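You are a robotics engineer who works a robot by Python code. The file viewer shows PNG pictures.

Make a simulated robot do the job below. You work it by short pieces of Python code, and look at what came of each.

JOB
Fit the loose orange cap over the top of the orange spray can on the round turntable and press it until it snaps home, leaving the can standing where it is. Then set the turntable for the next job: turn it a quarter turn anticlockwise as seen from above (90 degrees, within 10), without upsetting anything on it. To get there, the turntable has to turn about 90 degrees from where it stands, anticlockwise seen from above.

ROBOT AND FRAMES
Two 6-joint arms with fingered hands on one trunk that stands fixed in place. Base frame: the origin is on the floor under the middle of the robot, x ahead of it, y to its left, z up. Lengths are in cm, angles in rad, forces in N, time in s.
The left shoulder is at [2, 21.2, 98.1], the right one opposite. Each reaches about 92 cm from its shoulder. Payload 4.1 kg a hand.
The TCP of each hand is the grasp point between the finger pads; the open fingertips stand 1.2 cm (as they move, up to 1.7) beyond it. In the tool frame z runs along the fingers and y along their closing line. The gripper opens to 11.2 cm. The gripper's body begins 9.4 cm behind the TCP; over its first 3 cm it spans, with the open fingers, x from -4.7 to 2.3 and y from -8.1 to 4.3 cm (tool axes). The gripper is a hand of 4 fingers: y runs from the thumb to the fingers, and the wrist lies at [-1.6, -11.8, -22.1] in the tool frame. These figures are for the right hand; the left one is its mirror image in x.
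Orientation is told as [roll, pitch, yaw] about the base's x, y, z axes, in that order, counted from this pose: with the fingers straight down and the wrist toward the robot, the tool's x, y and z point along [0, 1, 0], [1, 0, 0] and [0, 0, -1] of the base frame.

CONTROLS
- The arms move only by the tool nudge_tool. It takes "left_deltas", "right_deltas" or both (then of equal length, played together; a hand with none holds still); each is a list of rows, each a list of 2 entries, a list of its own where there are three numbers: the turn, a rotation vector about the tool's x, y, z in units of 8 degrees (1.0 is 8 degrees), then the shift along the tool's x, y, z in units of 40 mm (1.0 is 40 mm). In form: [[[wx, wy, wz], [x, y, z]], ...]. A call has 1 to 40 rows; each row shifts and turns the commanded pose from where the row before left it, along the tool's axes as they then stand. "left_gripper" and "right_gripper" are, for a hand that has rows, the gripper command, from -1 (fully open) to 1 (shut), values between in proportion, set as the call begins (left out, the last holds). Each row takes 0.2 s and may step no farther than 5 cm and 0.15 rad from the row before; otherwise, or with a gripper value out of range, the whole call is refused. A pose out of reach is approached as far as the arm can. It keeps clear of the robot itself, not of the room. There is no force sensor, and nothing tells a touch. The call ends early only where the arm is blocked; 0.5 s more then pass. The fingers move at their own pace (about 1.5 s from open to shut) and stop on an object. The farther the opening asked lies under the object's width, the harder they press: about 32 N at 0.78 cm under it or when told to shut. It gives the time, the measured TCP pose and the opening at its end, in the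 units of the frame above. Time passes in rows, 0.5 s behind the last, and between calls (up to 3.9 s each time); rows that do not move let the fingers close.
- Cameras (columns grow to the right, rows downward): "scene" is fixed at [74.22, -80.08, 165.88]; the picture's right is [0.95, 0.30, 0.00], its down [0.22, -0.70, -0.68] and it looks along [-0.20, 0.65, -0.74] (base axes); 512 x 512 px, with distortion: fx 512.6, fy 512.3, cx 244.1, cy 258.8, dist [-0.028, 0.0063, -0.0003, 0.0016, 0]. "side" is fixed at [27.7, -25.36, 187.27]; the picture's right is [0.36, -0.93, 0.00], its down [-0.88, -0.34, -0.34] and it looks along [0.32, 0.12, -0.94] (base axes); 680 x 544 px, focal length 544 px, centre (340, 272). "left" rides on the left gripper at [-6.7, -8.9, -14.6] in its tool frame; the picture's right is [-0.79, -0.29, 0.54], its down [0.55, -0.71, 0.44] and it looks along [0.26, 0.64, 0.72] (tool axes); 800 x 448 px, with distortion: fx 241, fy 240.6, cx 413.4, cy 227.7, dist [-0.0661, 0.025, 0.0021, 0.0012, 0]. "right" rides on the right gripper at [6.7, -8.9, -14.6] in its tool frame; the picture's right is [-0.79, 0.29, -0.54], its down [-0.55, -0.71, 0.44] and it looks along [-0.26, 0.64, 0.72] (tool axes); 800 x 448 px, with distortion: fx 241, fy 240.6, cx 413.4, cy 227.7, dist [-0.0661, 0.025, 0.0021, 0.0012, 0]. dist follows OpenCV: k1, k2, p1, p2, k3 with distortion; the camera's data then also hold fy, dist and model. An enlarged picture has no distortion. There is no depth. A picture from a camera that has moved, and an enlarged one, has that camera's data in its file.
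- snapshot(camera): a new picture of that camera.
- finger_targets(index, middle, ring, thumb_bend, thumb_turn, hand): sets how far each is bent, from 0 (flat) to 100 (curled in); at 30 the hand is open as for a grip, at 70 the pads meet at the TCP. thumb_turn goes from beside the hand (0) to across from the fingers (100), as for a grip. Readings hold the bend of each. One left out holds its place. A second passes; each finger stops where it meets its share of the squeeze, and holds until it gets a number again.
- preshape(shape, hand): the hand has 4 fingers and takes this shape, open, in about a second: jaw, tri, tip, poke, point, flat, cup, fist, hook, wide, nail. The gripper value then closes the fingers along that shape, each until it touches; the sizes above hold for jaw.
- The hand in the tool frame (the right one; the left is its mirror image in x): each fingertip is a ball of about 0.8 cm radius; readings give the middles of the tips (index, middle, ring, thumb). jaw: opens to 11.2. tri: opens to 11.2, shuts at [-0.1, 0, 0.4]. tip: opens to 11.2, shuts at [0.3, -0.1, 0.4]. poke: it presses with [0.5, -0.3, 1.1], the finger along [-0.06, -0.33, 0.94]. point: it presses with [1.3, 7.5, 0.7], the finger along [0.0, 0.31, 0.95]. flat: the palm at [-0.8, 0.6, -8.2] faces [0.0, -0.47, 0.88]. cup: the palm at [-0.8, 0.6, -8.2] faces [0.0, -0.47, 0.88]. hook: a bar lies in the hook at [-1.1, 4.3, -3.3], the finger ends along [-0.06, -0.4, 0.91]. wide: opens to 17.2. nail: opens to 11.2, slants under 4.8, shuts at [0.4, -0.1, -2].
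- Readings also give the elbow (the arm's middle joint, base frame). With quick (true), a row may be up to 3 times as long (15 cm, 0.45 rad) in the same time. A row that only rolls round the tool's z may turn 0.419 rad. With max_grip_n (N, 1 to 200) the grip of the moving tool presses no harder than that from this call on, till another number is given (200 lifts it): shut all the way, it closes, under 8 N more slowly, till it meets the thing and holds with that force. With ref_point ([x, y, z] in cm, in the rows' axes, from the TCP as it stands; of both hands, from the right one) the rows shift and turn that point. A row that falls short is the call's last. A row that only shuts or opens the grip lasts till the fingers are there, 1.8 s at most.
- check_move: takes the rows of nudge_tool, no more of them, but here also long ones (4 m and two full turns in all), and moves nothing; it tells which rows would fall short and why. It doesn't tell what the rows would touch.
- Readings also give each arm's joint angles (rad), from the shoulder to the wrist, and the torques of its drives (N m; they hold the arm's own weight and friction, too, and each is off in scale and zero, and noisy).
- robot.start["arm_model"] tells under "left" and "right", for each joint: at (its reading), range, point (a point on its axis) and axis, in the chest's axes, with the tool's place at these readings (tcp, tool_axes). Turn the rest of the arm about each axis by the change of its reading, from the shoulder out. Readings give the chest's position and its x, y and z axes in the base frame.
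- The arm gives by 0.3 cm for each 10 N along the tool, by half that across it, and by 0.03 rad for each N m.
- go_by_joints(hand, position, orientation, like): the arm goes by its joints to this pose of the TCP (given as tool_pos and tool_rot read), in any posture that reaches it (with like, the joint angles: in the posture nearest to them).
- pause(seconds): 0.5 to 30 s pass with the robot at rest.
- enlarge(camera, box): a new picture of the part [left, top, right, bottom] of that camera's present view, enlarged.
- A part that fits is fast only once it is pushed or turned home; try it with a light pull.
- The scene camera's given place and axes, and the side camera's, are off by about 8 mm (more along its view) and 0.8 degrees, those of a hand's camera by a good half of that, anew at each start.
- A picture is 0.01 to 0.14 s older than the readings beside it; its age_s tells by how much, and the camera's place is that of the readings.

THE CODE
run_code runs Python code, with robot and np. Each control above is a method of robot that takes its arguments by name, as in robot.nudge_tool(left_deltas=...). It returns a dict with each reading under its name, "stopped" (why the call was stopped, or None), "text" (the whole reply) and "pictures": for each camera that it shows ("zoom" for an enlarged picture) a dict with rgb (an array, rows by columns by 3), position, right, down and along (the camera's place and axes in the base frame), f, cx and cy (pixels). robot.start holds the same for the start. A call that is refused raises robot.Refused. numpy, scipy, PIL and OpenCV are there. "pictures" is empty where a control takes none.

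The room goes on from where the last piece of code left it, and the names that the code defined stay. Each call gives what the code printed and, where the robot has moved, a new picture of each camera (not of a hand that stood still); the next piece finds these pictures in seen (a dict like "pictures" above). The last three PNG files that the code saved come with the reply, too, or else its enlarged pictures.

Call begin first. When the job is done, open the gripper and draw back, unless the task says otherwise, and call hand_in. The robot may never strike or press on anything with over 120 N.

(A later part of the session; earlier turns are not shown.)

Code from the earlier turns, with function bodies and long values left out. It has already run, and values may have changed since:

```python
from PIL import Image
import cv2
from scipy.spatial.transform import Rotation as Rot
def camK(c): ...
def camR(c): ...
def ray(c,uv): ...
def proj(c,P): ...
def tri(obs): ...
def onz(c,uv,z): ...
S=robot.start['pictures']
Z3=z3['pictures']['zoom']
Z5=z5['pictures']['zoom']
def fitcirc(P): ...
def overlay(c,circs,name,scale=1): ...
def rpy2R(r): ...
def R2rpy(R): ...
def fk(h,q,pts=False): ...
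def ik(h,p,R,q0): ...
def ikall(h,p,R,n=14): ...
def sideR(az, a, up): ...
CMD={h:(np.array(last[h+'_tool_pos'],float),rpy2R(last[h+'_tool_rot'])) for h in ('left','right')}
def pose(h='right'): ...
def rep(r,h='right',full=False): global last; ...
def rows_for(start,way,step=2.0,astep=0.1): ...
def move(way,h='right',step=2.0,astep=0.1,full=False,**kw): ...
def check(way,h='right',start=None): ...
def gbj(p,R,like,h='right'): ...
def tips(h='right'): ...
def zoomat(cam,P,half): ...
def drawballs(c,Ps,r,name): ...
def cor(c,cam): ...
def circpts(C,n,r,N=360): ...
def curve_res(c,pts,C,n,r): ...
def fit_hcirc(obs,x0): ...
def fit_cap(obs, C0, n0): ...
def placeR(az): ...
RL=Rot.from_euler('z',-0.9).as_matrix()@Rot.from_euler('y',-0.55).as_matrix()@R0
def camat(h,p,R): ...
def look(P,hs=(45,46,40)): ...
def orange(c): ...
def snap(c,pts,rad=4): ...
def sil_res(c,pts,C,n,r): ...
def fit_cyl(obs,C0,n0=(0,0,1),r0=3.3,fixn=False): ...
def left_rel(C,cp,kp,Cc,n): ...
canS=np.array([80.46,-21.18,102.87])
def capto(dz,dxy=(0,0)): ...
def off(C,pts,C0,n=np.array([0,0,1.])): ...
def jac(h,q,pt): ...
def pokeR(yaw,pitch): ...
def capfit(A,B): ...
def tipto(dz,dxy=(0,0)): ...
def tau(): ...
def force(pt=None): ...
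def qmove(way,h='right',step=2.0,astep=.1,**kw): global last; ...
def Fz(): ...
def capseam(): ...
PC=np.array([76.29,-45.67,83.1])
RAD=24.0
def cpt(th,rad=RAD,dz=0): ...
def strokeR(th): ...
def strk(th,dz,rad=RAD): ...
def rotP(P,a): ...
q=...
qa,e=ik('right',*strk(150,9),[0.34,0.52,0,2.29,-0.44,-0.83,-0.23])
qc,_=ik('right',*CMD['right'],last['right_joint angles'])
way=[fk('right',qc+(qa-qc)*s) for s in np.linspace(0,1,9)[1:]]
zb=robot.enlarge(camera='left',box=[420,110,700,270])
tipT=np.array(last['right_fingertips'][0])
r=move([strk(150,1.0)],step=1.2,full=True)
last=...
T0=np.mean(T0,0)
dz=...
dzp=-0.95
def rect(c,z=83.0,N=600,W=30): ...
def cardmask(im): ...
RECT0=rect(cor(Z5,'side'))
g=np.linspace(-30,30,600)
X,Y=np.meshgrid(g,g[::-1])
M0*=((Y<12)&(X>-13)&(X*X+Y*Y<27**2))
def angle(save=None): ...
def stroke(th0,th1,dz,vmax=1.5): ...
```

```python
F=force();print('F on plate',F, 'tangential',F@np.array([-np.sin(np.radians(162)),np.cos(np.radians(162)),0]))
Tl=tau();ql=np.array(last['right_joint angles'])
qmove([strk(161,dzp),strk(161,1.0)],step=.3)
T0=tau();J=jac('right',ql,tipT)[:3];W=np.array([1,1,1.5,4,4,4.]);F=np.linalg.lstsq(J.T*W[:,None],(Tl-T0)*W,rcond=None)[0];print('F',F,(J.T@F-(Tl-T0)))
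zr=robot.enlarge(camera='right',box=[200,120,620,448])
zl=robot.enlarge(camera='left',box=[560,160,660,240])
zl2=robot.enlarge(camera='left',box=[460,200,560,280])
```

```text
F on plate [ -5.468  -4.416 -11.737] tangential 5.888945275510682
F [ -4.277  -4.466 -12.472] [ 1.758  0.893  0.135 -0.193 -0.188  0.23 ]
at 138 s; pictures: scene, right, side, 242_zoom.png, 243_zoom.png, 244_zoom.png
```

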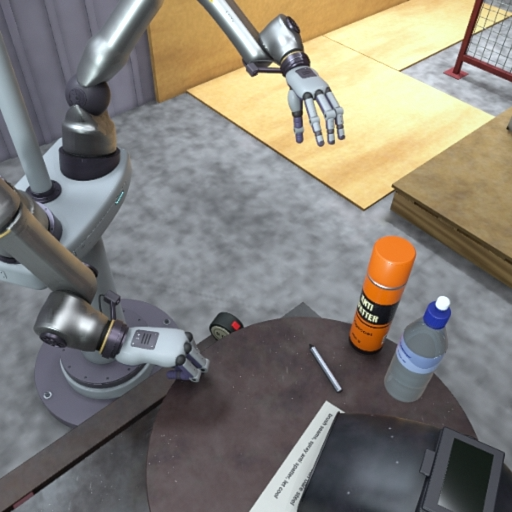

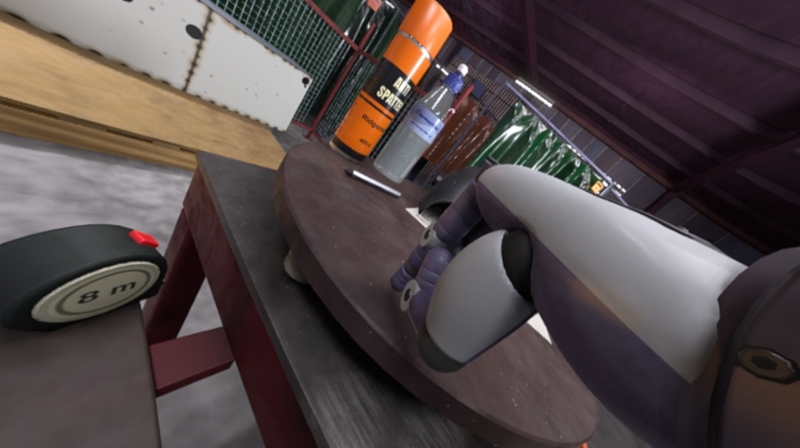

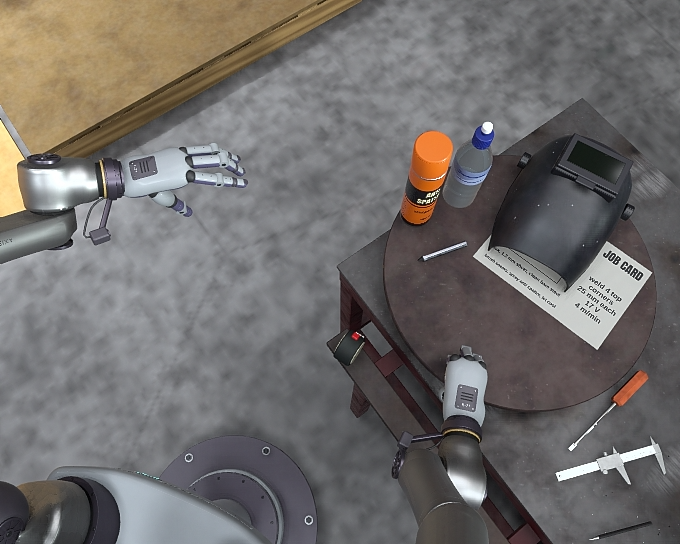

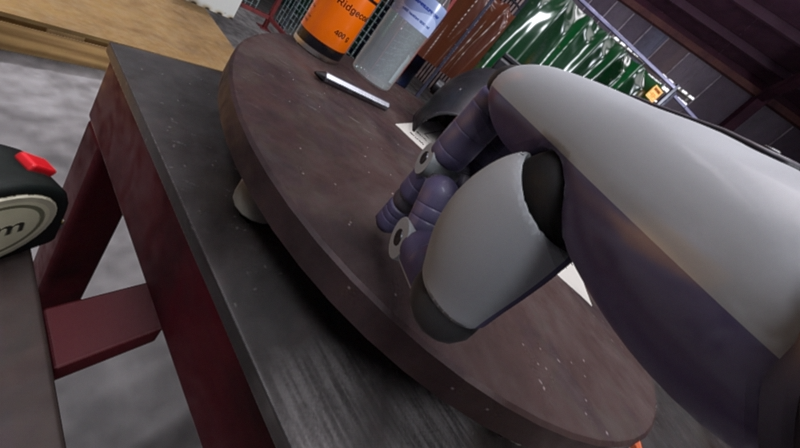

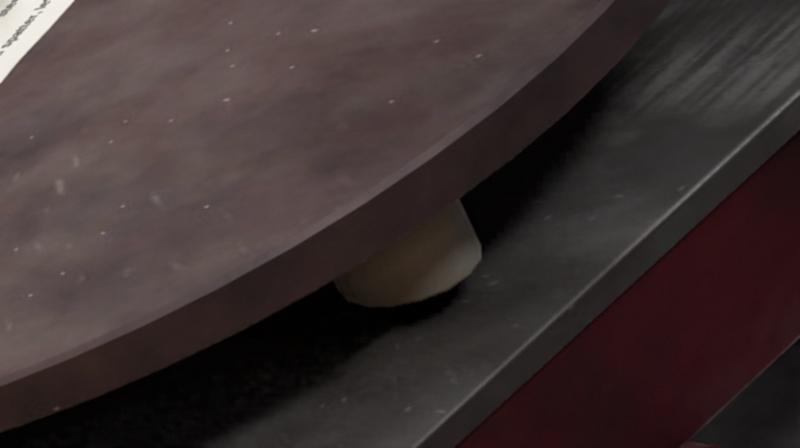

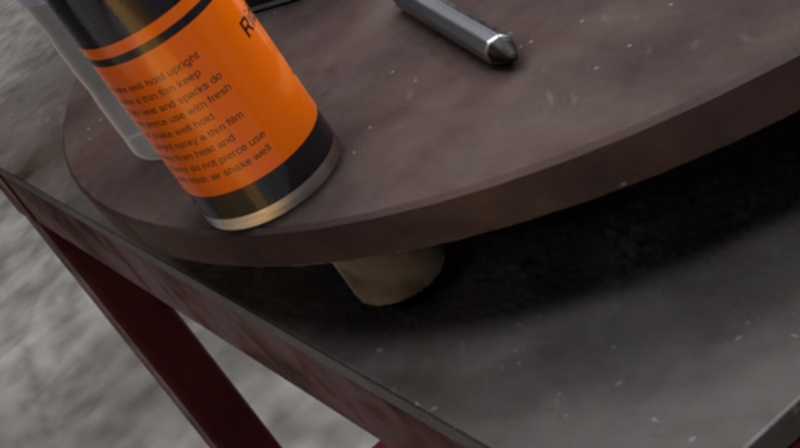

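```python
import os,glob
fs=sorted(glob.glob('*right*.png'));print(fs)
ZL=zl['pictures']['zoom'];ZL2=zl2['pictures']['zoom'];ZR=zr['pictures']['zoom'];ZB=zb['pictures']['zoom']
def polar(P): d=np.array(P)-PC;return round(float(np.degrees(np.arctan2(d[1],d[0]))%360),1),round(float(np.hypot(*d[:2])),1),round(float(P[2]),1)
for z in (75,76,77):
    print(z,polar(onz(ZL,(410,268),z)),polar(onz(ZL2,(398,275),z)),polar(onz(ZR,(255,205),z)))
print('table corner',tri([(cor(S['scene'],'scene'),(303,303)),(cor(Z5,'side'),(147,274))]))
def bright(im,g=.45): return (255*(im/255.)**g).astype('u1')
Image.fromarray(bright(np.array(Image.open(fs[5]).convert('RGB')))).save('a.png')
Image.fromarray(bright(ZB['rgb'])).save('b.png')
```

```text
[]
75 (143.8, 21.1, 75.0) (79.0, 21.7, 75.0) (137.9, 23.0, 75.0)
76 (141.3, 22.2, 76.0) (81.9, 22.7, 76.0) (140.2, 23.8, 76.0)
77 (139.0, 23.4, 77.0) (84.5, 23.8, 77.0) (142.3, 24.5, 77.0)
table corner (array([66.898, -9.33 , 74.475]), [0.09, 0.09])
Traceback (most recent call last):
  File "code42", line 10, in <module>
    Image.fromarray(bright(np.array(Image.open(fs[5]).convert('RGB')))).save('a.png')
                                               ~~^^^
IndexError: list index out of range
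at 138 s; pictures: none, as the robot has not moved
```

```python
camL=np.array([55,17,79.5])
pL2=camL-RL@np.array([-6.7,-8.9,-14.6]);print(pL2)
check([(pL2,RL)],'left')
r=move([(pL2,RL)],'left',step=2.5)
U=zoomat('left',[76,-40,78],95)
def bright(im,g=.45): return (255*(im/255.)**g).astype('u1')
Image.fromarray(bright(U['rgb'])).save('a.png')
U2=zoomat('left',[74,-40,78],45);Image.fromarray(bright(U2['rgb'])).save('b.png')
```

```text
[69.708  9.244 71.705]
every row is in reach
left fingertips at the last pose, as now bent (base frame): [[72.2, 4.2, 74.6], [74.1, 5.5, 74.7], [75.8, 7.1, 75.0], [66.4, 13.5, 68.2]]
left t 141.1 stop None pos [69.61  8.89 71.62] err [-0.098 -0.354 -0.085] rot err deg [-0.18  0.23 -0.01] w 11.17 q [0.148, 1.19, 0.0, 1.52, -1.276, -0.731, 0.258]
at 141 s; pictures: scene, left, side, a.png, b.png
```

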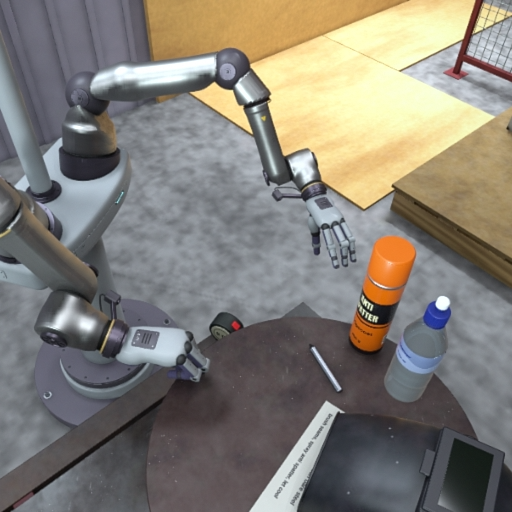

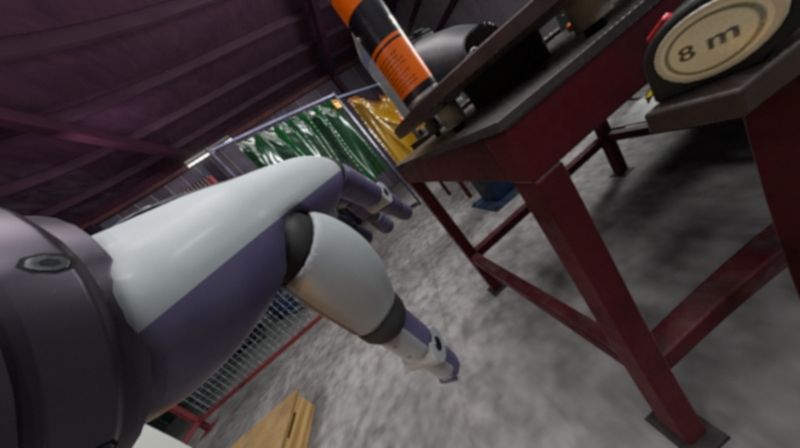

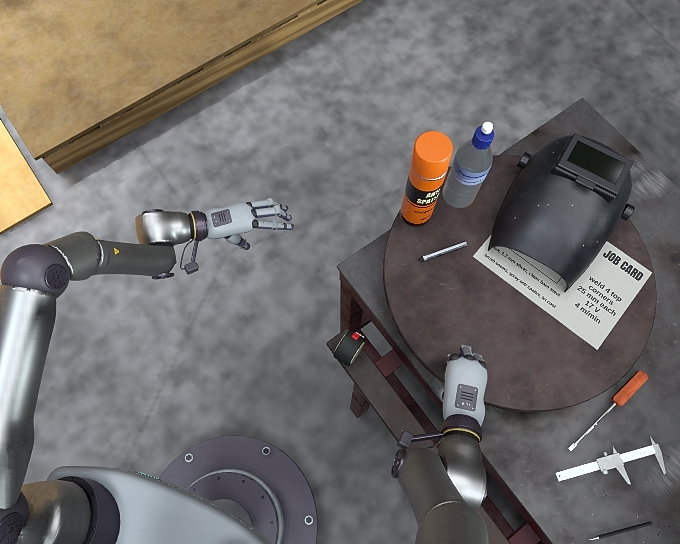

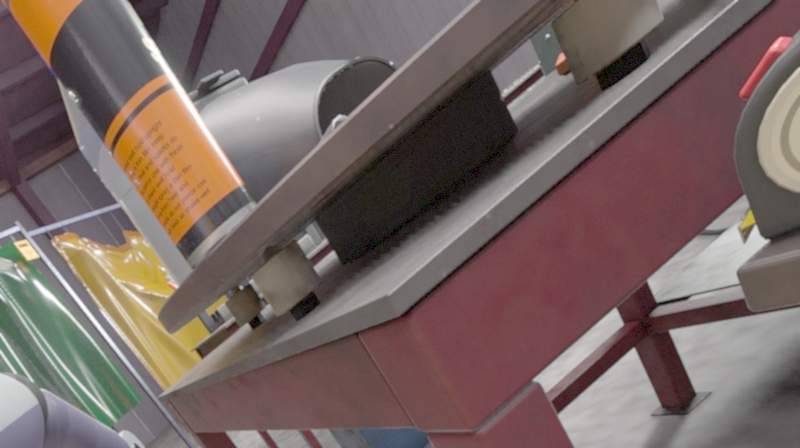

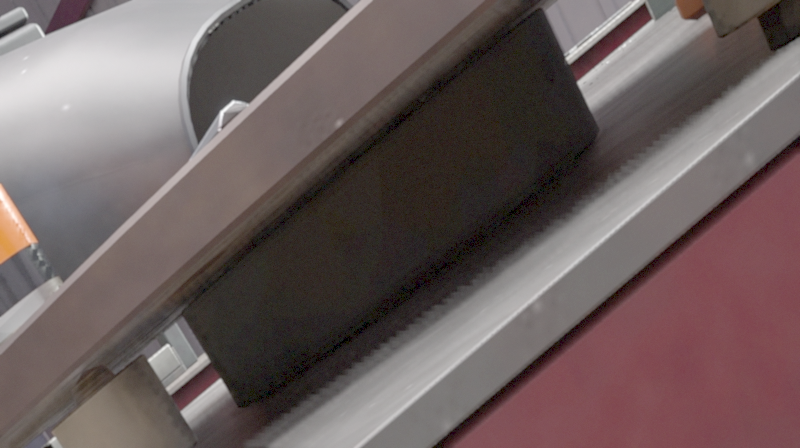

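```python
r=move([(np.array([60,13,102.]),RL)],'left',step=2.5)
RAD=24.8
def strk(th,dz,rad=None): return (cpt(th,rad or RAD,dz)-strokeR(th)@tipT,strokeR(th))
qmove([strk(th,1.2) for th in (158,154,150,148)],step=2)
qmove([strk(148,.5)],step=.3);T0=tau()
for dz in (-.8,-1.6,-2.2):
    qmove([strk(148,dz)],step=.2);print(dz,tips()[0]-cpt(148,RAD),Fz().round(1))
dzp=dz
for th in (150,152,155):
    stroke(th-(2 if th<155 else 3),th,dzp,.6);F=force();print('F',F,'tang',F@np.array([-np.sin(np.radians(th)),np.cos(np.radians(th)),0]),angle())
```

```text
left t 144.2 stop None pos [ 60.06  12.76 102.02] err [ 0.06 -0.24  0.02] rot err deg [0.04 0.22 0.2 ] w 11.17 q [0.08, 0.442, 0.0, 1.922, -1.635, -0.649, 0.794]
-0.8 [ 0.013 -0.086 -0.277] 9.2
-1.6 [-0.022 -0.094 -0.304] 17.8
-2.2 [ 0.008 -0.092 -0.301] 23.2
tip angle 148.4402393252161 r 24.70131610042243 z -0.17490354687437848 tipT [0.63, 0.55, 0.44] tau [ 3.52 -0.21  0.66  3.38  4.55 -1.31]
F [  2.222 -11.661 -29.473] tang 8.98749989494074 (np.float64(0.0), np.float32(1.0))
tip angle 151.86750206604654 r 24.650037002120566 z -0.1840680507549195 tipT [0.62, -0.12, 0.3] tau [ 2.29  1.32  4.19  2.15  5.96 -1.11]
F [ -3.981  -5.076 -29.865] tang 6.3503191480775465 (np.float64(3.0), np.float32(0.9887658))
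tip angle 154.43476054798262 r 24.502638604574997 z -0.06814317997354924 tipT [0.59, 0.05, 0.27] tau [ 3.14  2.1   4.2   2.54  6.51 -1.25]
F [ -3.619  -6.645 -32.733] tang 7.551224458535113 (np.float64(6.0), np.float32(0.9866083))
at 155 s; pictures: scene, right, left, side, 260_zoom.png, 262_zoom.png, 264_zoom.png
```

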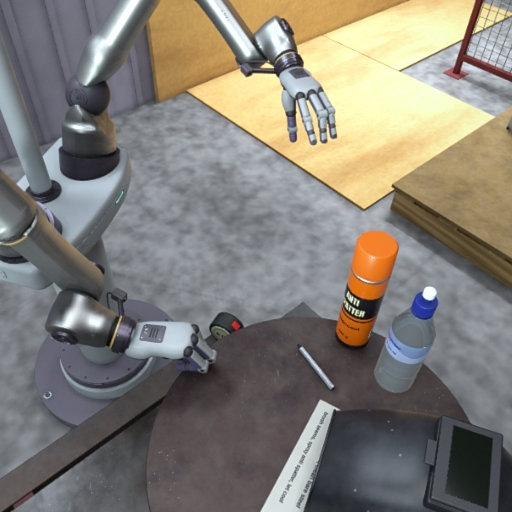

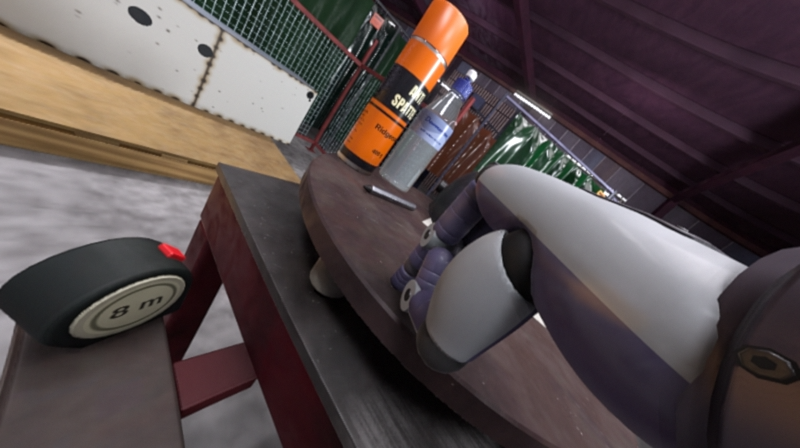

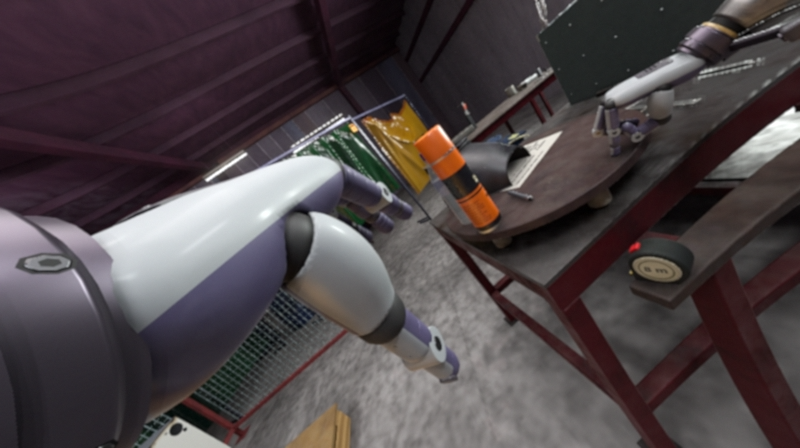

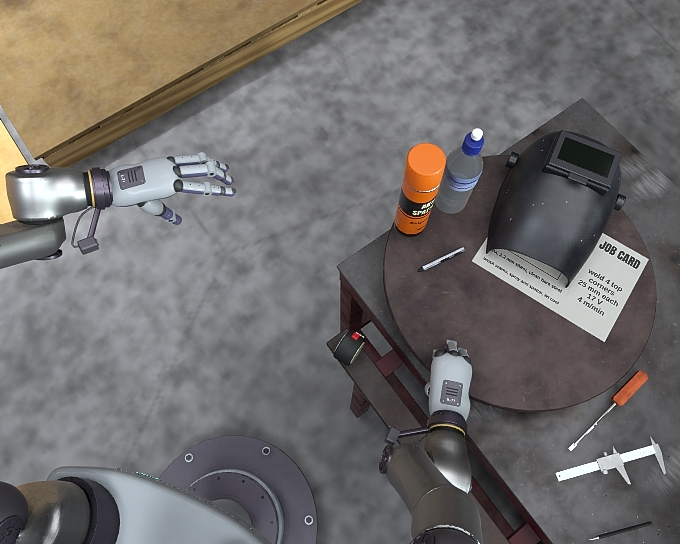

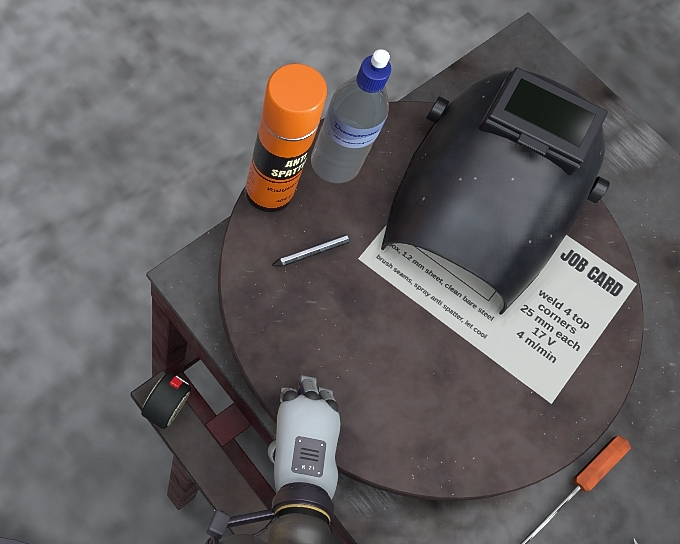

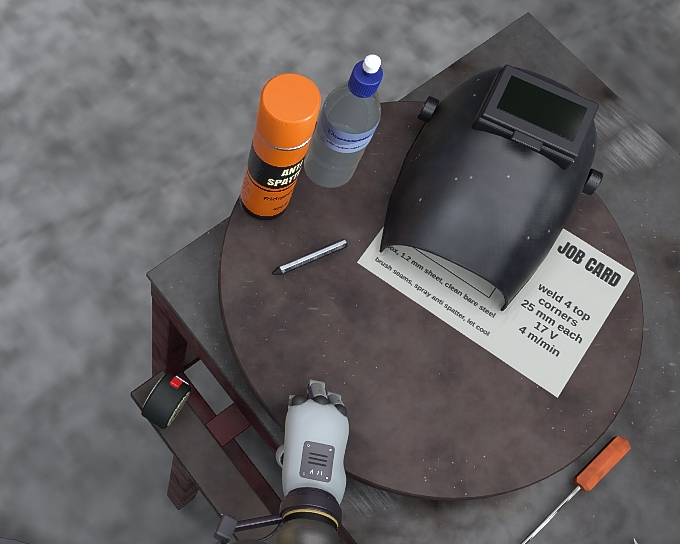

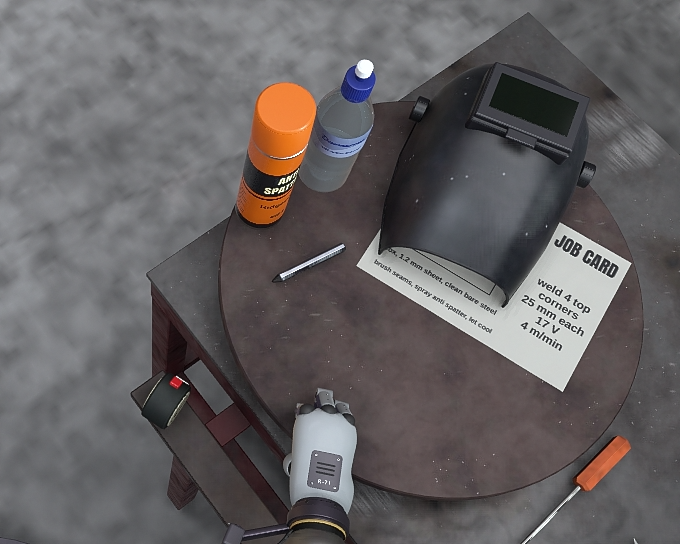

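```python
dzp=-1.95
qmove([strk(155,dzp)],step=.15)
th=155
for i in range(2):
    stroke(th,th+20,dzp,1.1);th+=20
    a=angle('a.png');print(th,a)
    if last['stopped'] or abs(a[0]-(th-149))>5: break
```

```text
tip angle 174.650894313682 r 24.845875535702632 z -0.09253725755242503 tipT [0.59, 0.05, 0.27] tau [ 1.24 -0.19  1.27  1.32  4.86 -1.03]
175 (np.float64(26.5), np.float32(0.9483787))
tip angle 194.86422530509364 r 24.96941419700052 z -0.2609077202145216 tipT [0.66, -0.3, 0.23] tau [ 2.87 -0.13  2.95  0.74  5.73 -1.1 ]
195 (np.float64(46.5), np.float32(0.8985177))
at 167 s; pictures: scene, right, side, a.png
```

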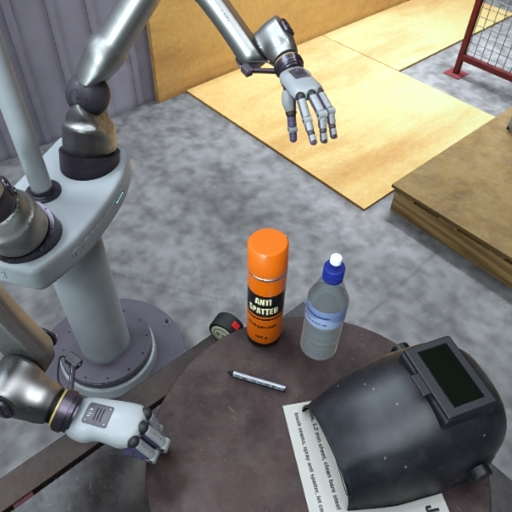

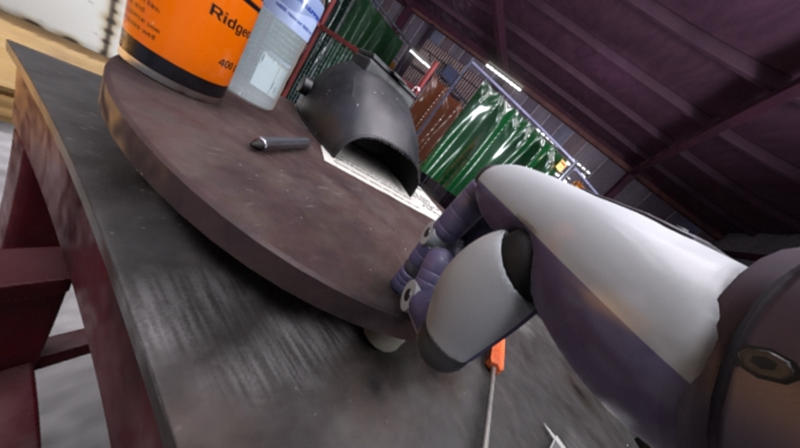

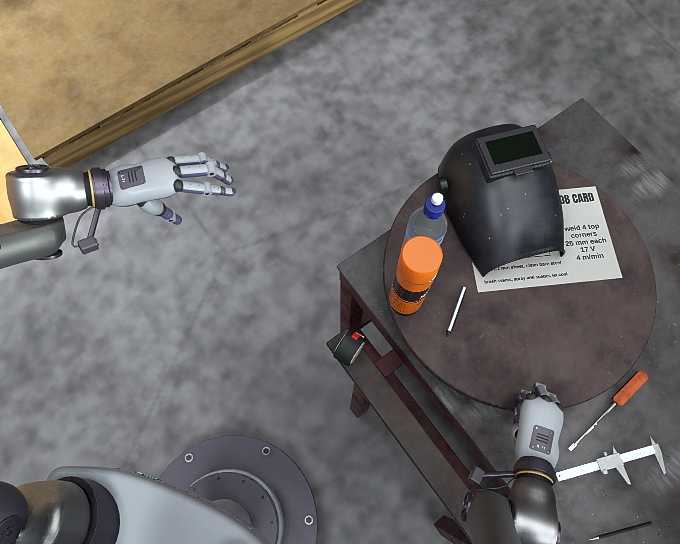

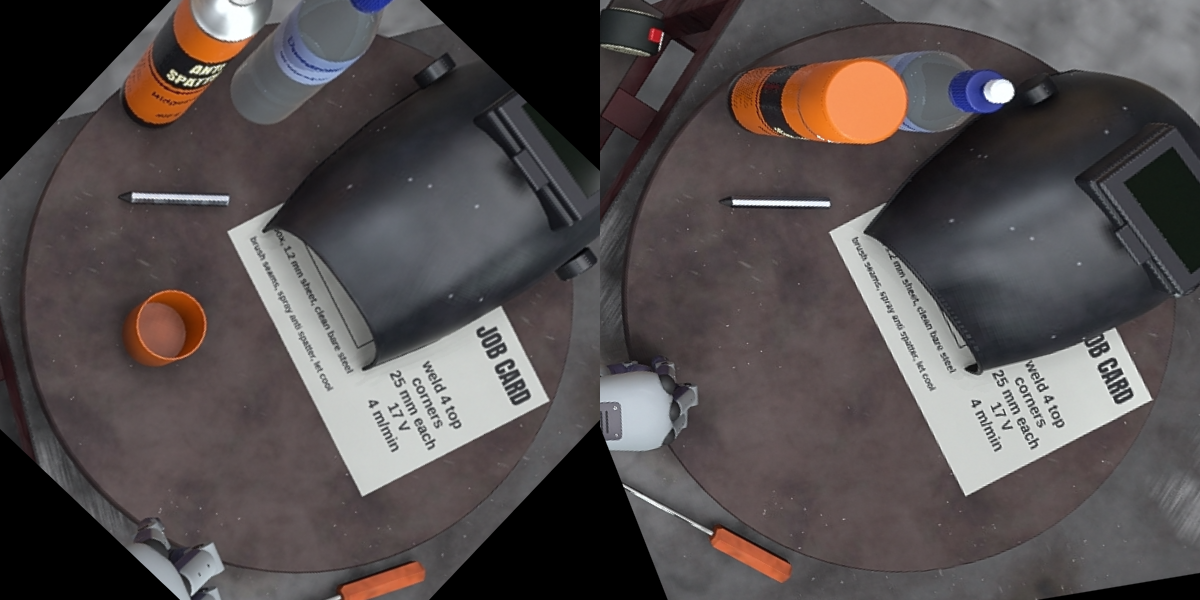

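```python
check([strk(t,dzp) for t in range(200,245,5)])
stroke(th,th+22,dzp,1.1);th+=22
a=angle();print(th,a)
if not last['stopped'] and abs(a[0]-(th-148.5))<4:
    d=90-a[0];stroke(th,th+d,dzp,1.1);th+=d
    a=angle('a.png');print(th,a)
```

```text
every row is in reach
right fingertips at the last pose, as now bent (base frame): [[63.4, -67.1, 81.8], [60.4, -68.6, 84.4], [59.2, -70.1, 85.0], [61.0, -66.8, 85.8]]
tip angle 216.52250180173357 r 25.028794815419797 z -0.10283250122303689 tipT [0.56, -0.4, 0.23] tau [ 2.87 -2.05  1.16 -0.11  4.97 -1.07]
217 (np.float64(68.0), np.float32(0.84383976))
tip angle 236.64612506111155 r 25.232417114664823 z -0.182624789412148 tipT [0.49, -1.03, -0.1] tau [ 1.66 -2.89  1.36 -1.11  4.02 -0.95]
239.0 (np.float64(88.0), np.float32(0.7740209))
at 180 s; pictures: scene, right, side, a.png
```

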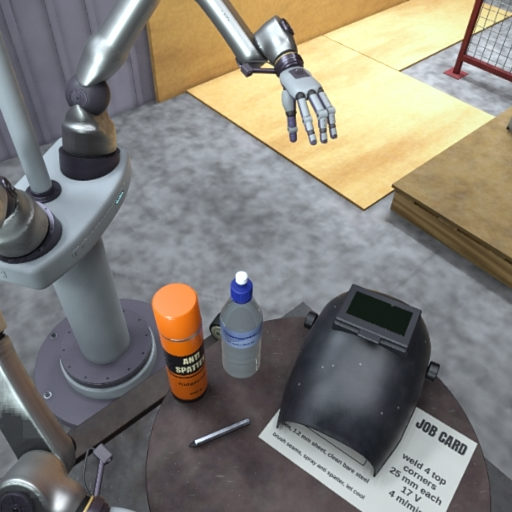

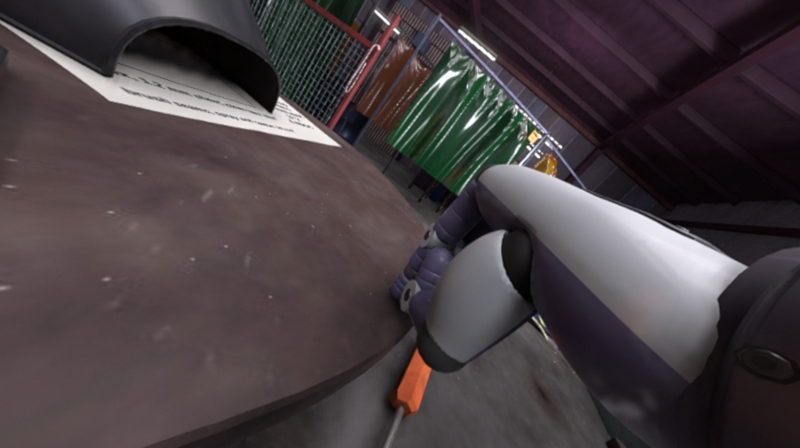

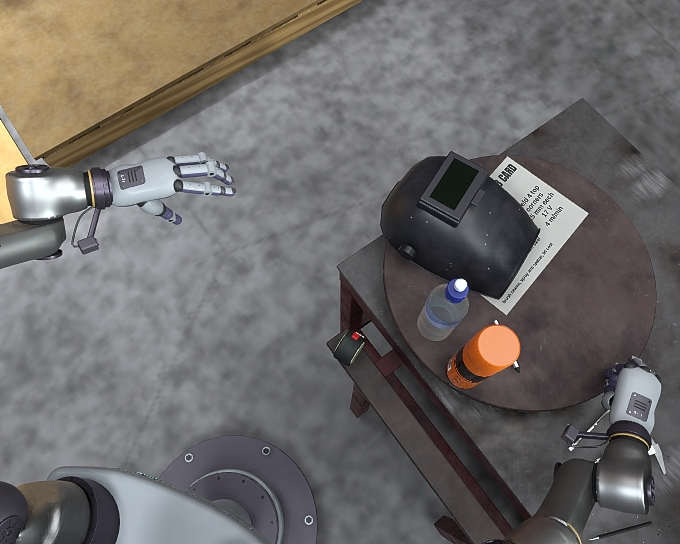

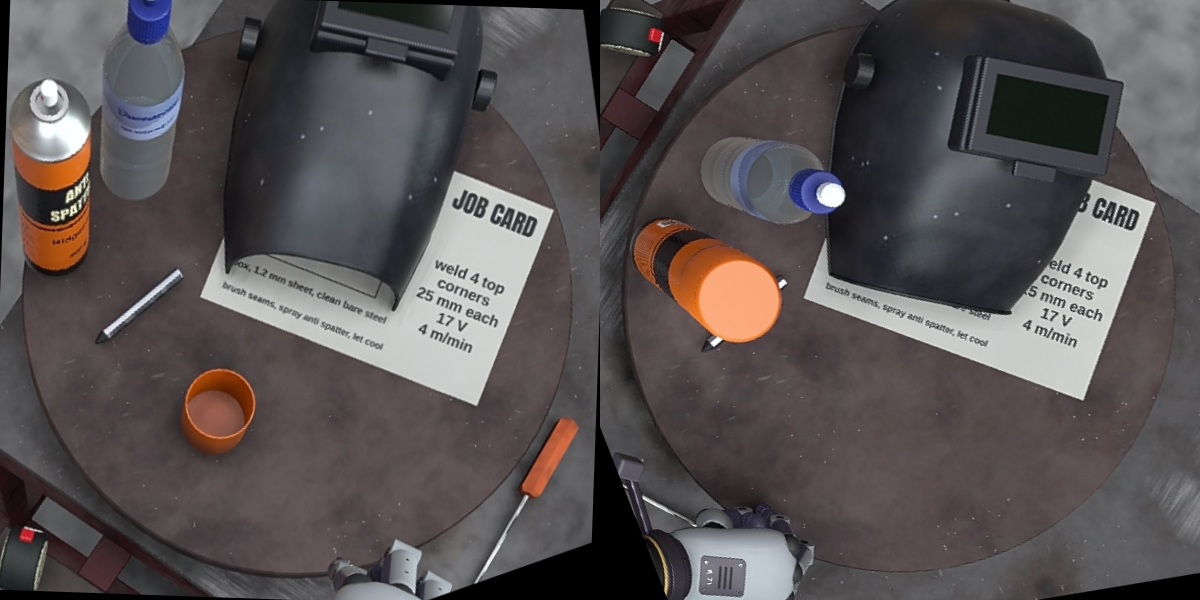

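```python
qmove([strk(238.3,-1.2),strk(237.5,-0.3),strk(237.3,1.5)],step=.25)
print(tips()[0]-PC,last['right_fingertips'][0],angle())
p,R=CMD['right']
q=last['right_joint angles']
way=[(p+[-3,-1,7],pokeR(-5,36)),(np.array([52,-68,104.]),pokeR(-12,52))]
for w in way:
    q,e=ik('right',*w,q);print(q,e,fk('right',q,True)[2][[3,5]].round(0))
check(way)
```

```text
[-13.53 -20.77   2.34] [0.6, -0.07, 0.28] (np.float64(88.0), np.float32(0.7738594))
[ 0.839  0.655  0.     1.456 -1.267 -0.666  0.645] 5.932966239586004e-14 [[ 19. -48. 117.]
 [ 37. -68. 103.]]
[ 0.884  0.371  0.     1.803 -0.914 -0.918  0.369] 4.214234742177696e-14 [[ 13. -45. 125.]
 [ 27. -64. 108.]]
every row is in reach
right fingertips at the last pose, as now bent (base frame): [[52.2, -67.4, 103.8], [48.1, -68.3, 105.1], [46.6, -69.6, 105.2], [48.3, -66.5, 106.6]]
at 183 s; pictures: scene, right, side, 279_zoom.png
```

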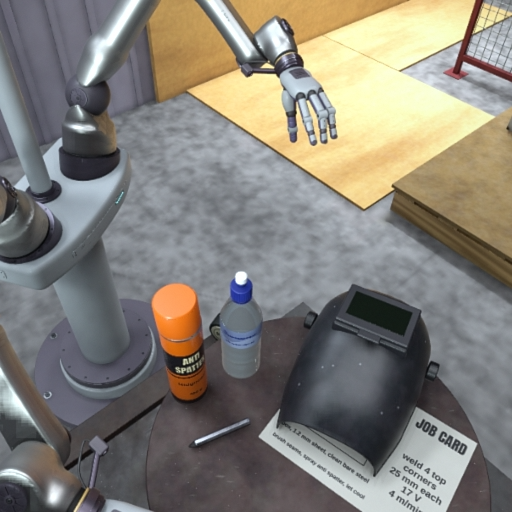

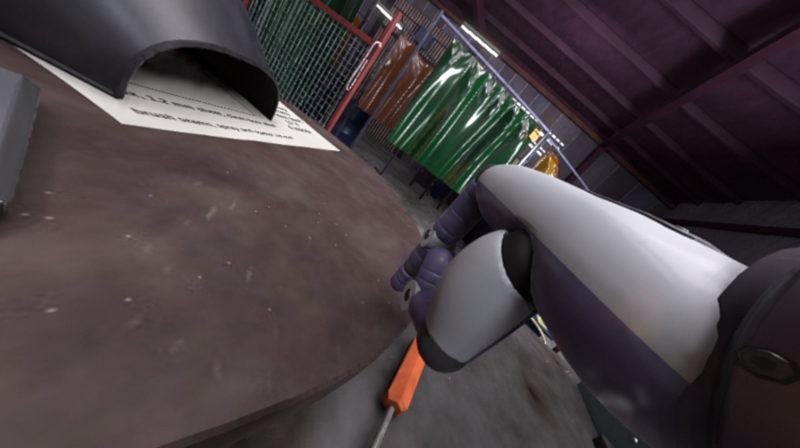

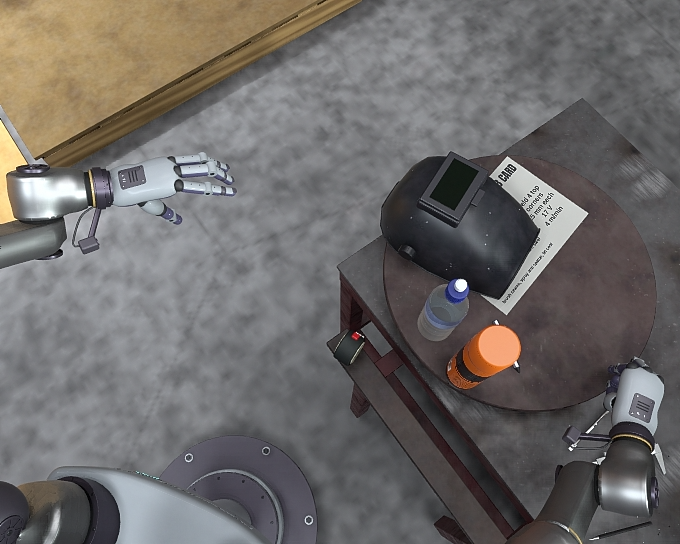

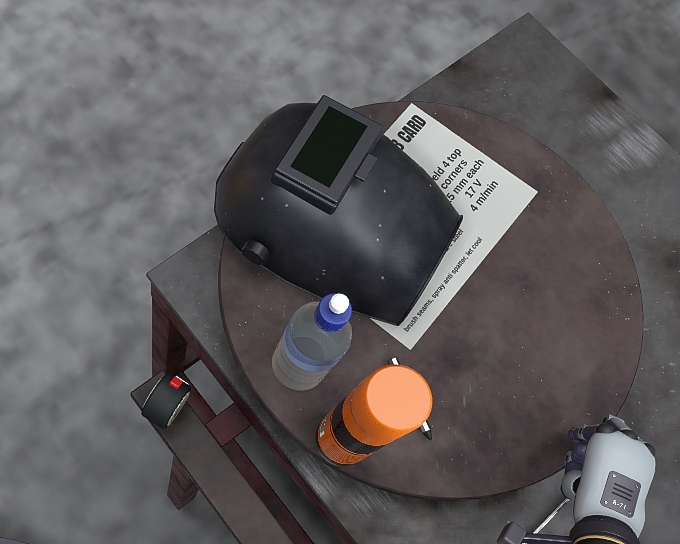

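```python
r=move(way,step=2,astep=.08)
r=robot.preshape(shape='jaw',hand='right')
r=robot.nudge_tool(right_deltas=[[[0,0,0],[0,0,0]]]*3,right_gripper=-1);rep(r,full=True)
r=robot.pause(seconds=2)
E=cor(robot.enlarge(camera='side',box=[320,90,680,440])['pictures']['zoom'],'side');Z5c=cor(Z5,'side')
c0=[onz(Z5c,u,83) for u in [(358,258),(552,403),(636,285)]];c1=[onz(E,u,83) for u in [(411,350),(538,192),(412,103)]]
ang=lambda v:np.degrees(np.arctan2(v[1],v[0]))
print('card edges turned',(ang(c1[1]-c1[0])-ang(c0[1]-c0[0]))%360,(ang(c1[2]-c1[1])-ang(c0[2]-c0[1]))%360)
Sc=cor(robot.snapshot(camera='scene')['pictures']['scene'],'scene')
b0=tri([(cor(Z3,'scene'),(377,188)),(Z5c,(381,58))])[0];b1=tri([(Sc,(241,277)),(E,(339,302))])[0]
k1=tri([(Sc,(174,299)),(E,(398,397))])[0]
print('bottle',polar(b0),polar(b1),'can',polar(canS),polar(k1))
print(angle('a.png'))
a=zoomat('scene',k1-[0,0,9],75);Image.fromarray(a['rgb']).save('b.png')
a=zoomat('left',k1-[0,0,3],38);Image.fromarray(a['rgb']).save('c.png')
```

```text
right t 186.1 stop None pos [ 51.96 -68.08 104.05] err [-0.04 -0.08  0.05] rot err deg [0.04 0.02 0.07] w 0.0 q [0.885, 0.37, 0.0, 1.803, -0.915, -0.916, 0.368]
right t 187.7 stop None pos [ 51.93 -68.08 104.04] err [-0.07 -0.08  0.04] rot err deg [0.05 0.08 0.07] w 11.19 q [0.885, 0.37, 0.0, 1.803, -0.916, -0.916, 0.37]
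  bend [30.0, 30.0, 30.0, 30.0, 97.0] tips [[1.17, 6.29, 0.4], [-1.12, 6.38, 0.35], [-3.4, 6.38, -0.01], [0.03, -6.46, 0.2]] tau [-2.72, -13.5, -0.06, -5.66, -0.1, -1.28, 0.11]
card edges turned 89.36266761719843 89.15018600877146
bottle (53.9, 20.9, 107.7) (142.5, 21.0, 107.5) can (80.3, 24.8, 102.9) (168.3, 24.7, 108.8)
(np.float64(88.0), np.float32(0.77292836))
at 190 s; pictures: scene, right, side, a.png, b.png, c.png
```

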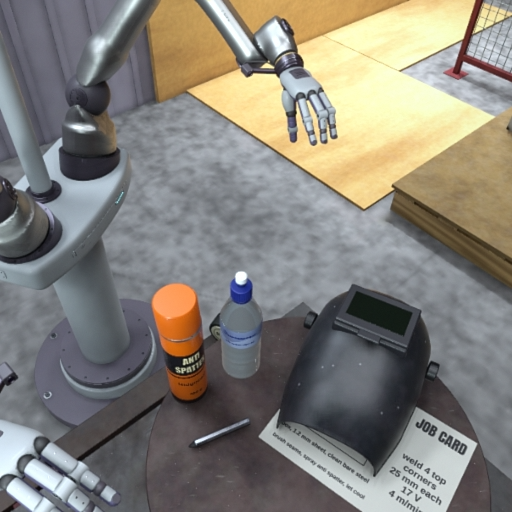

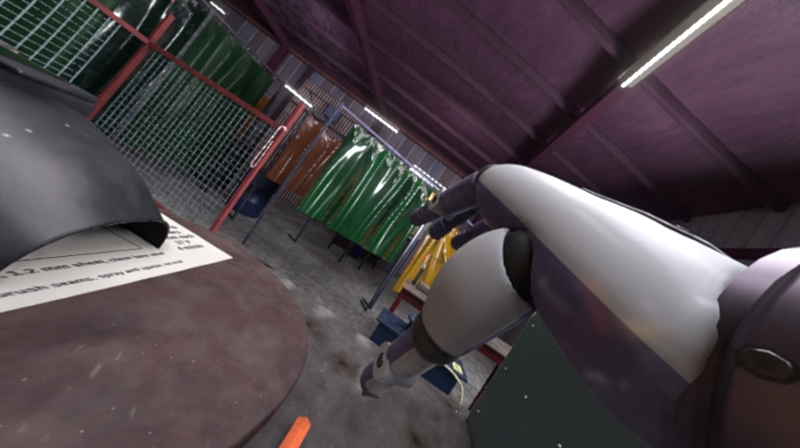

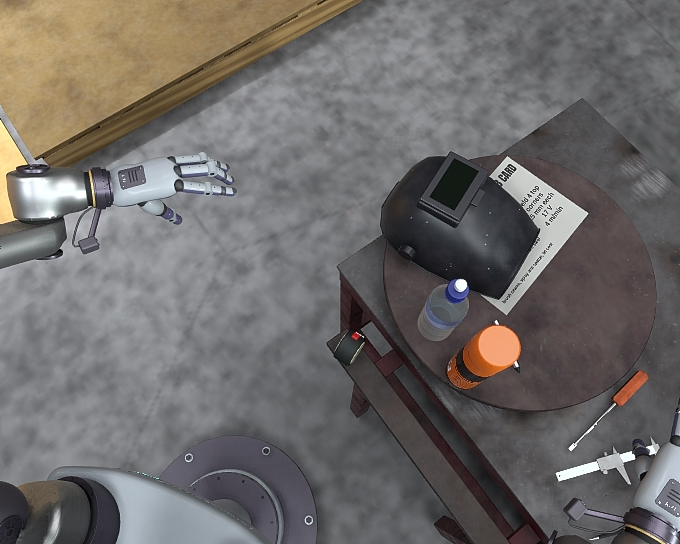

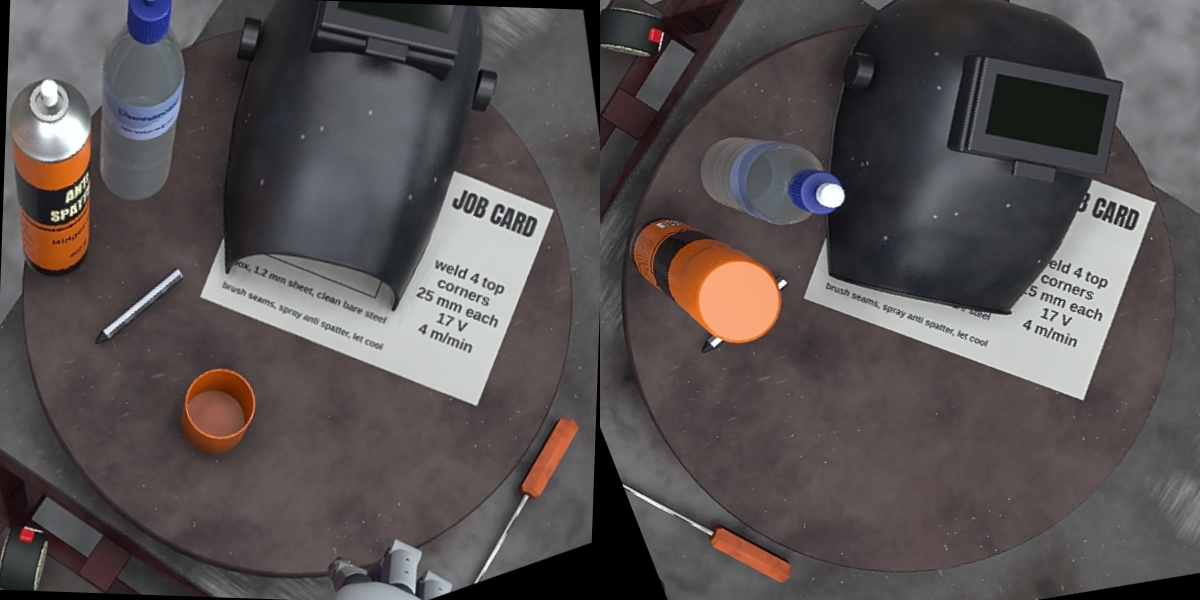

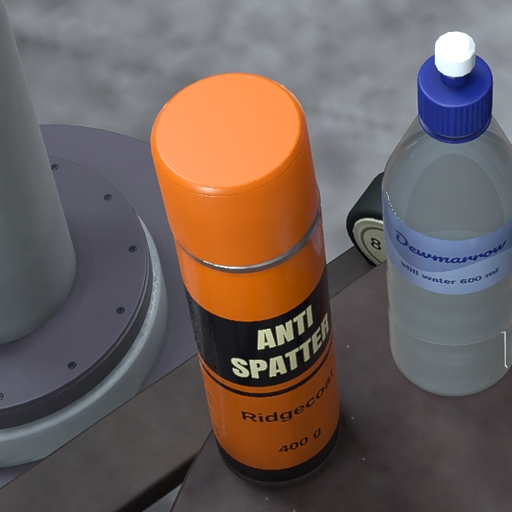

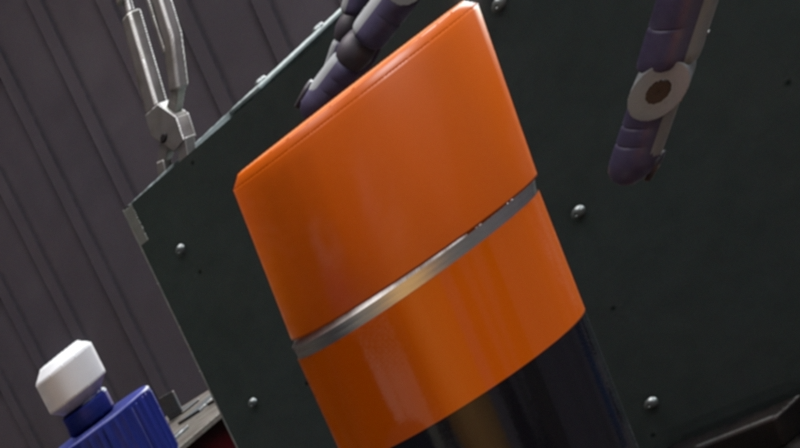

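Request:
hand_in()

```text
Handed in.
```

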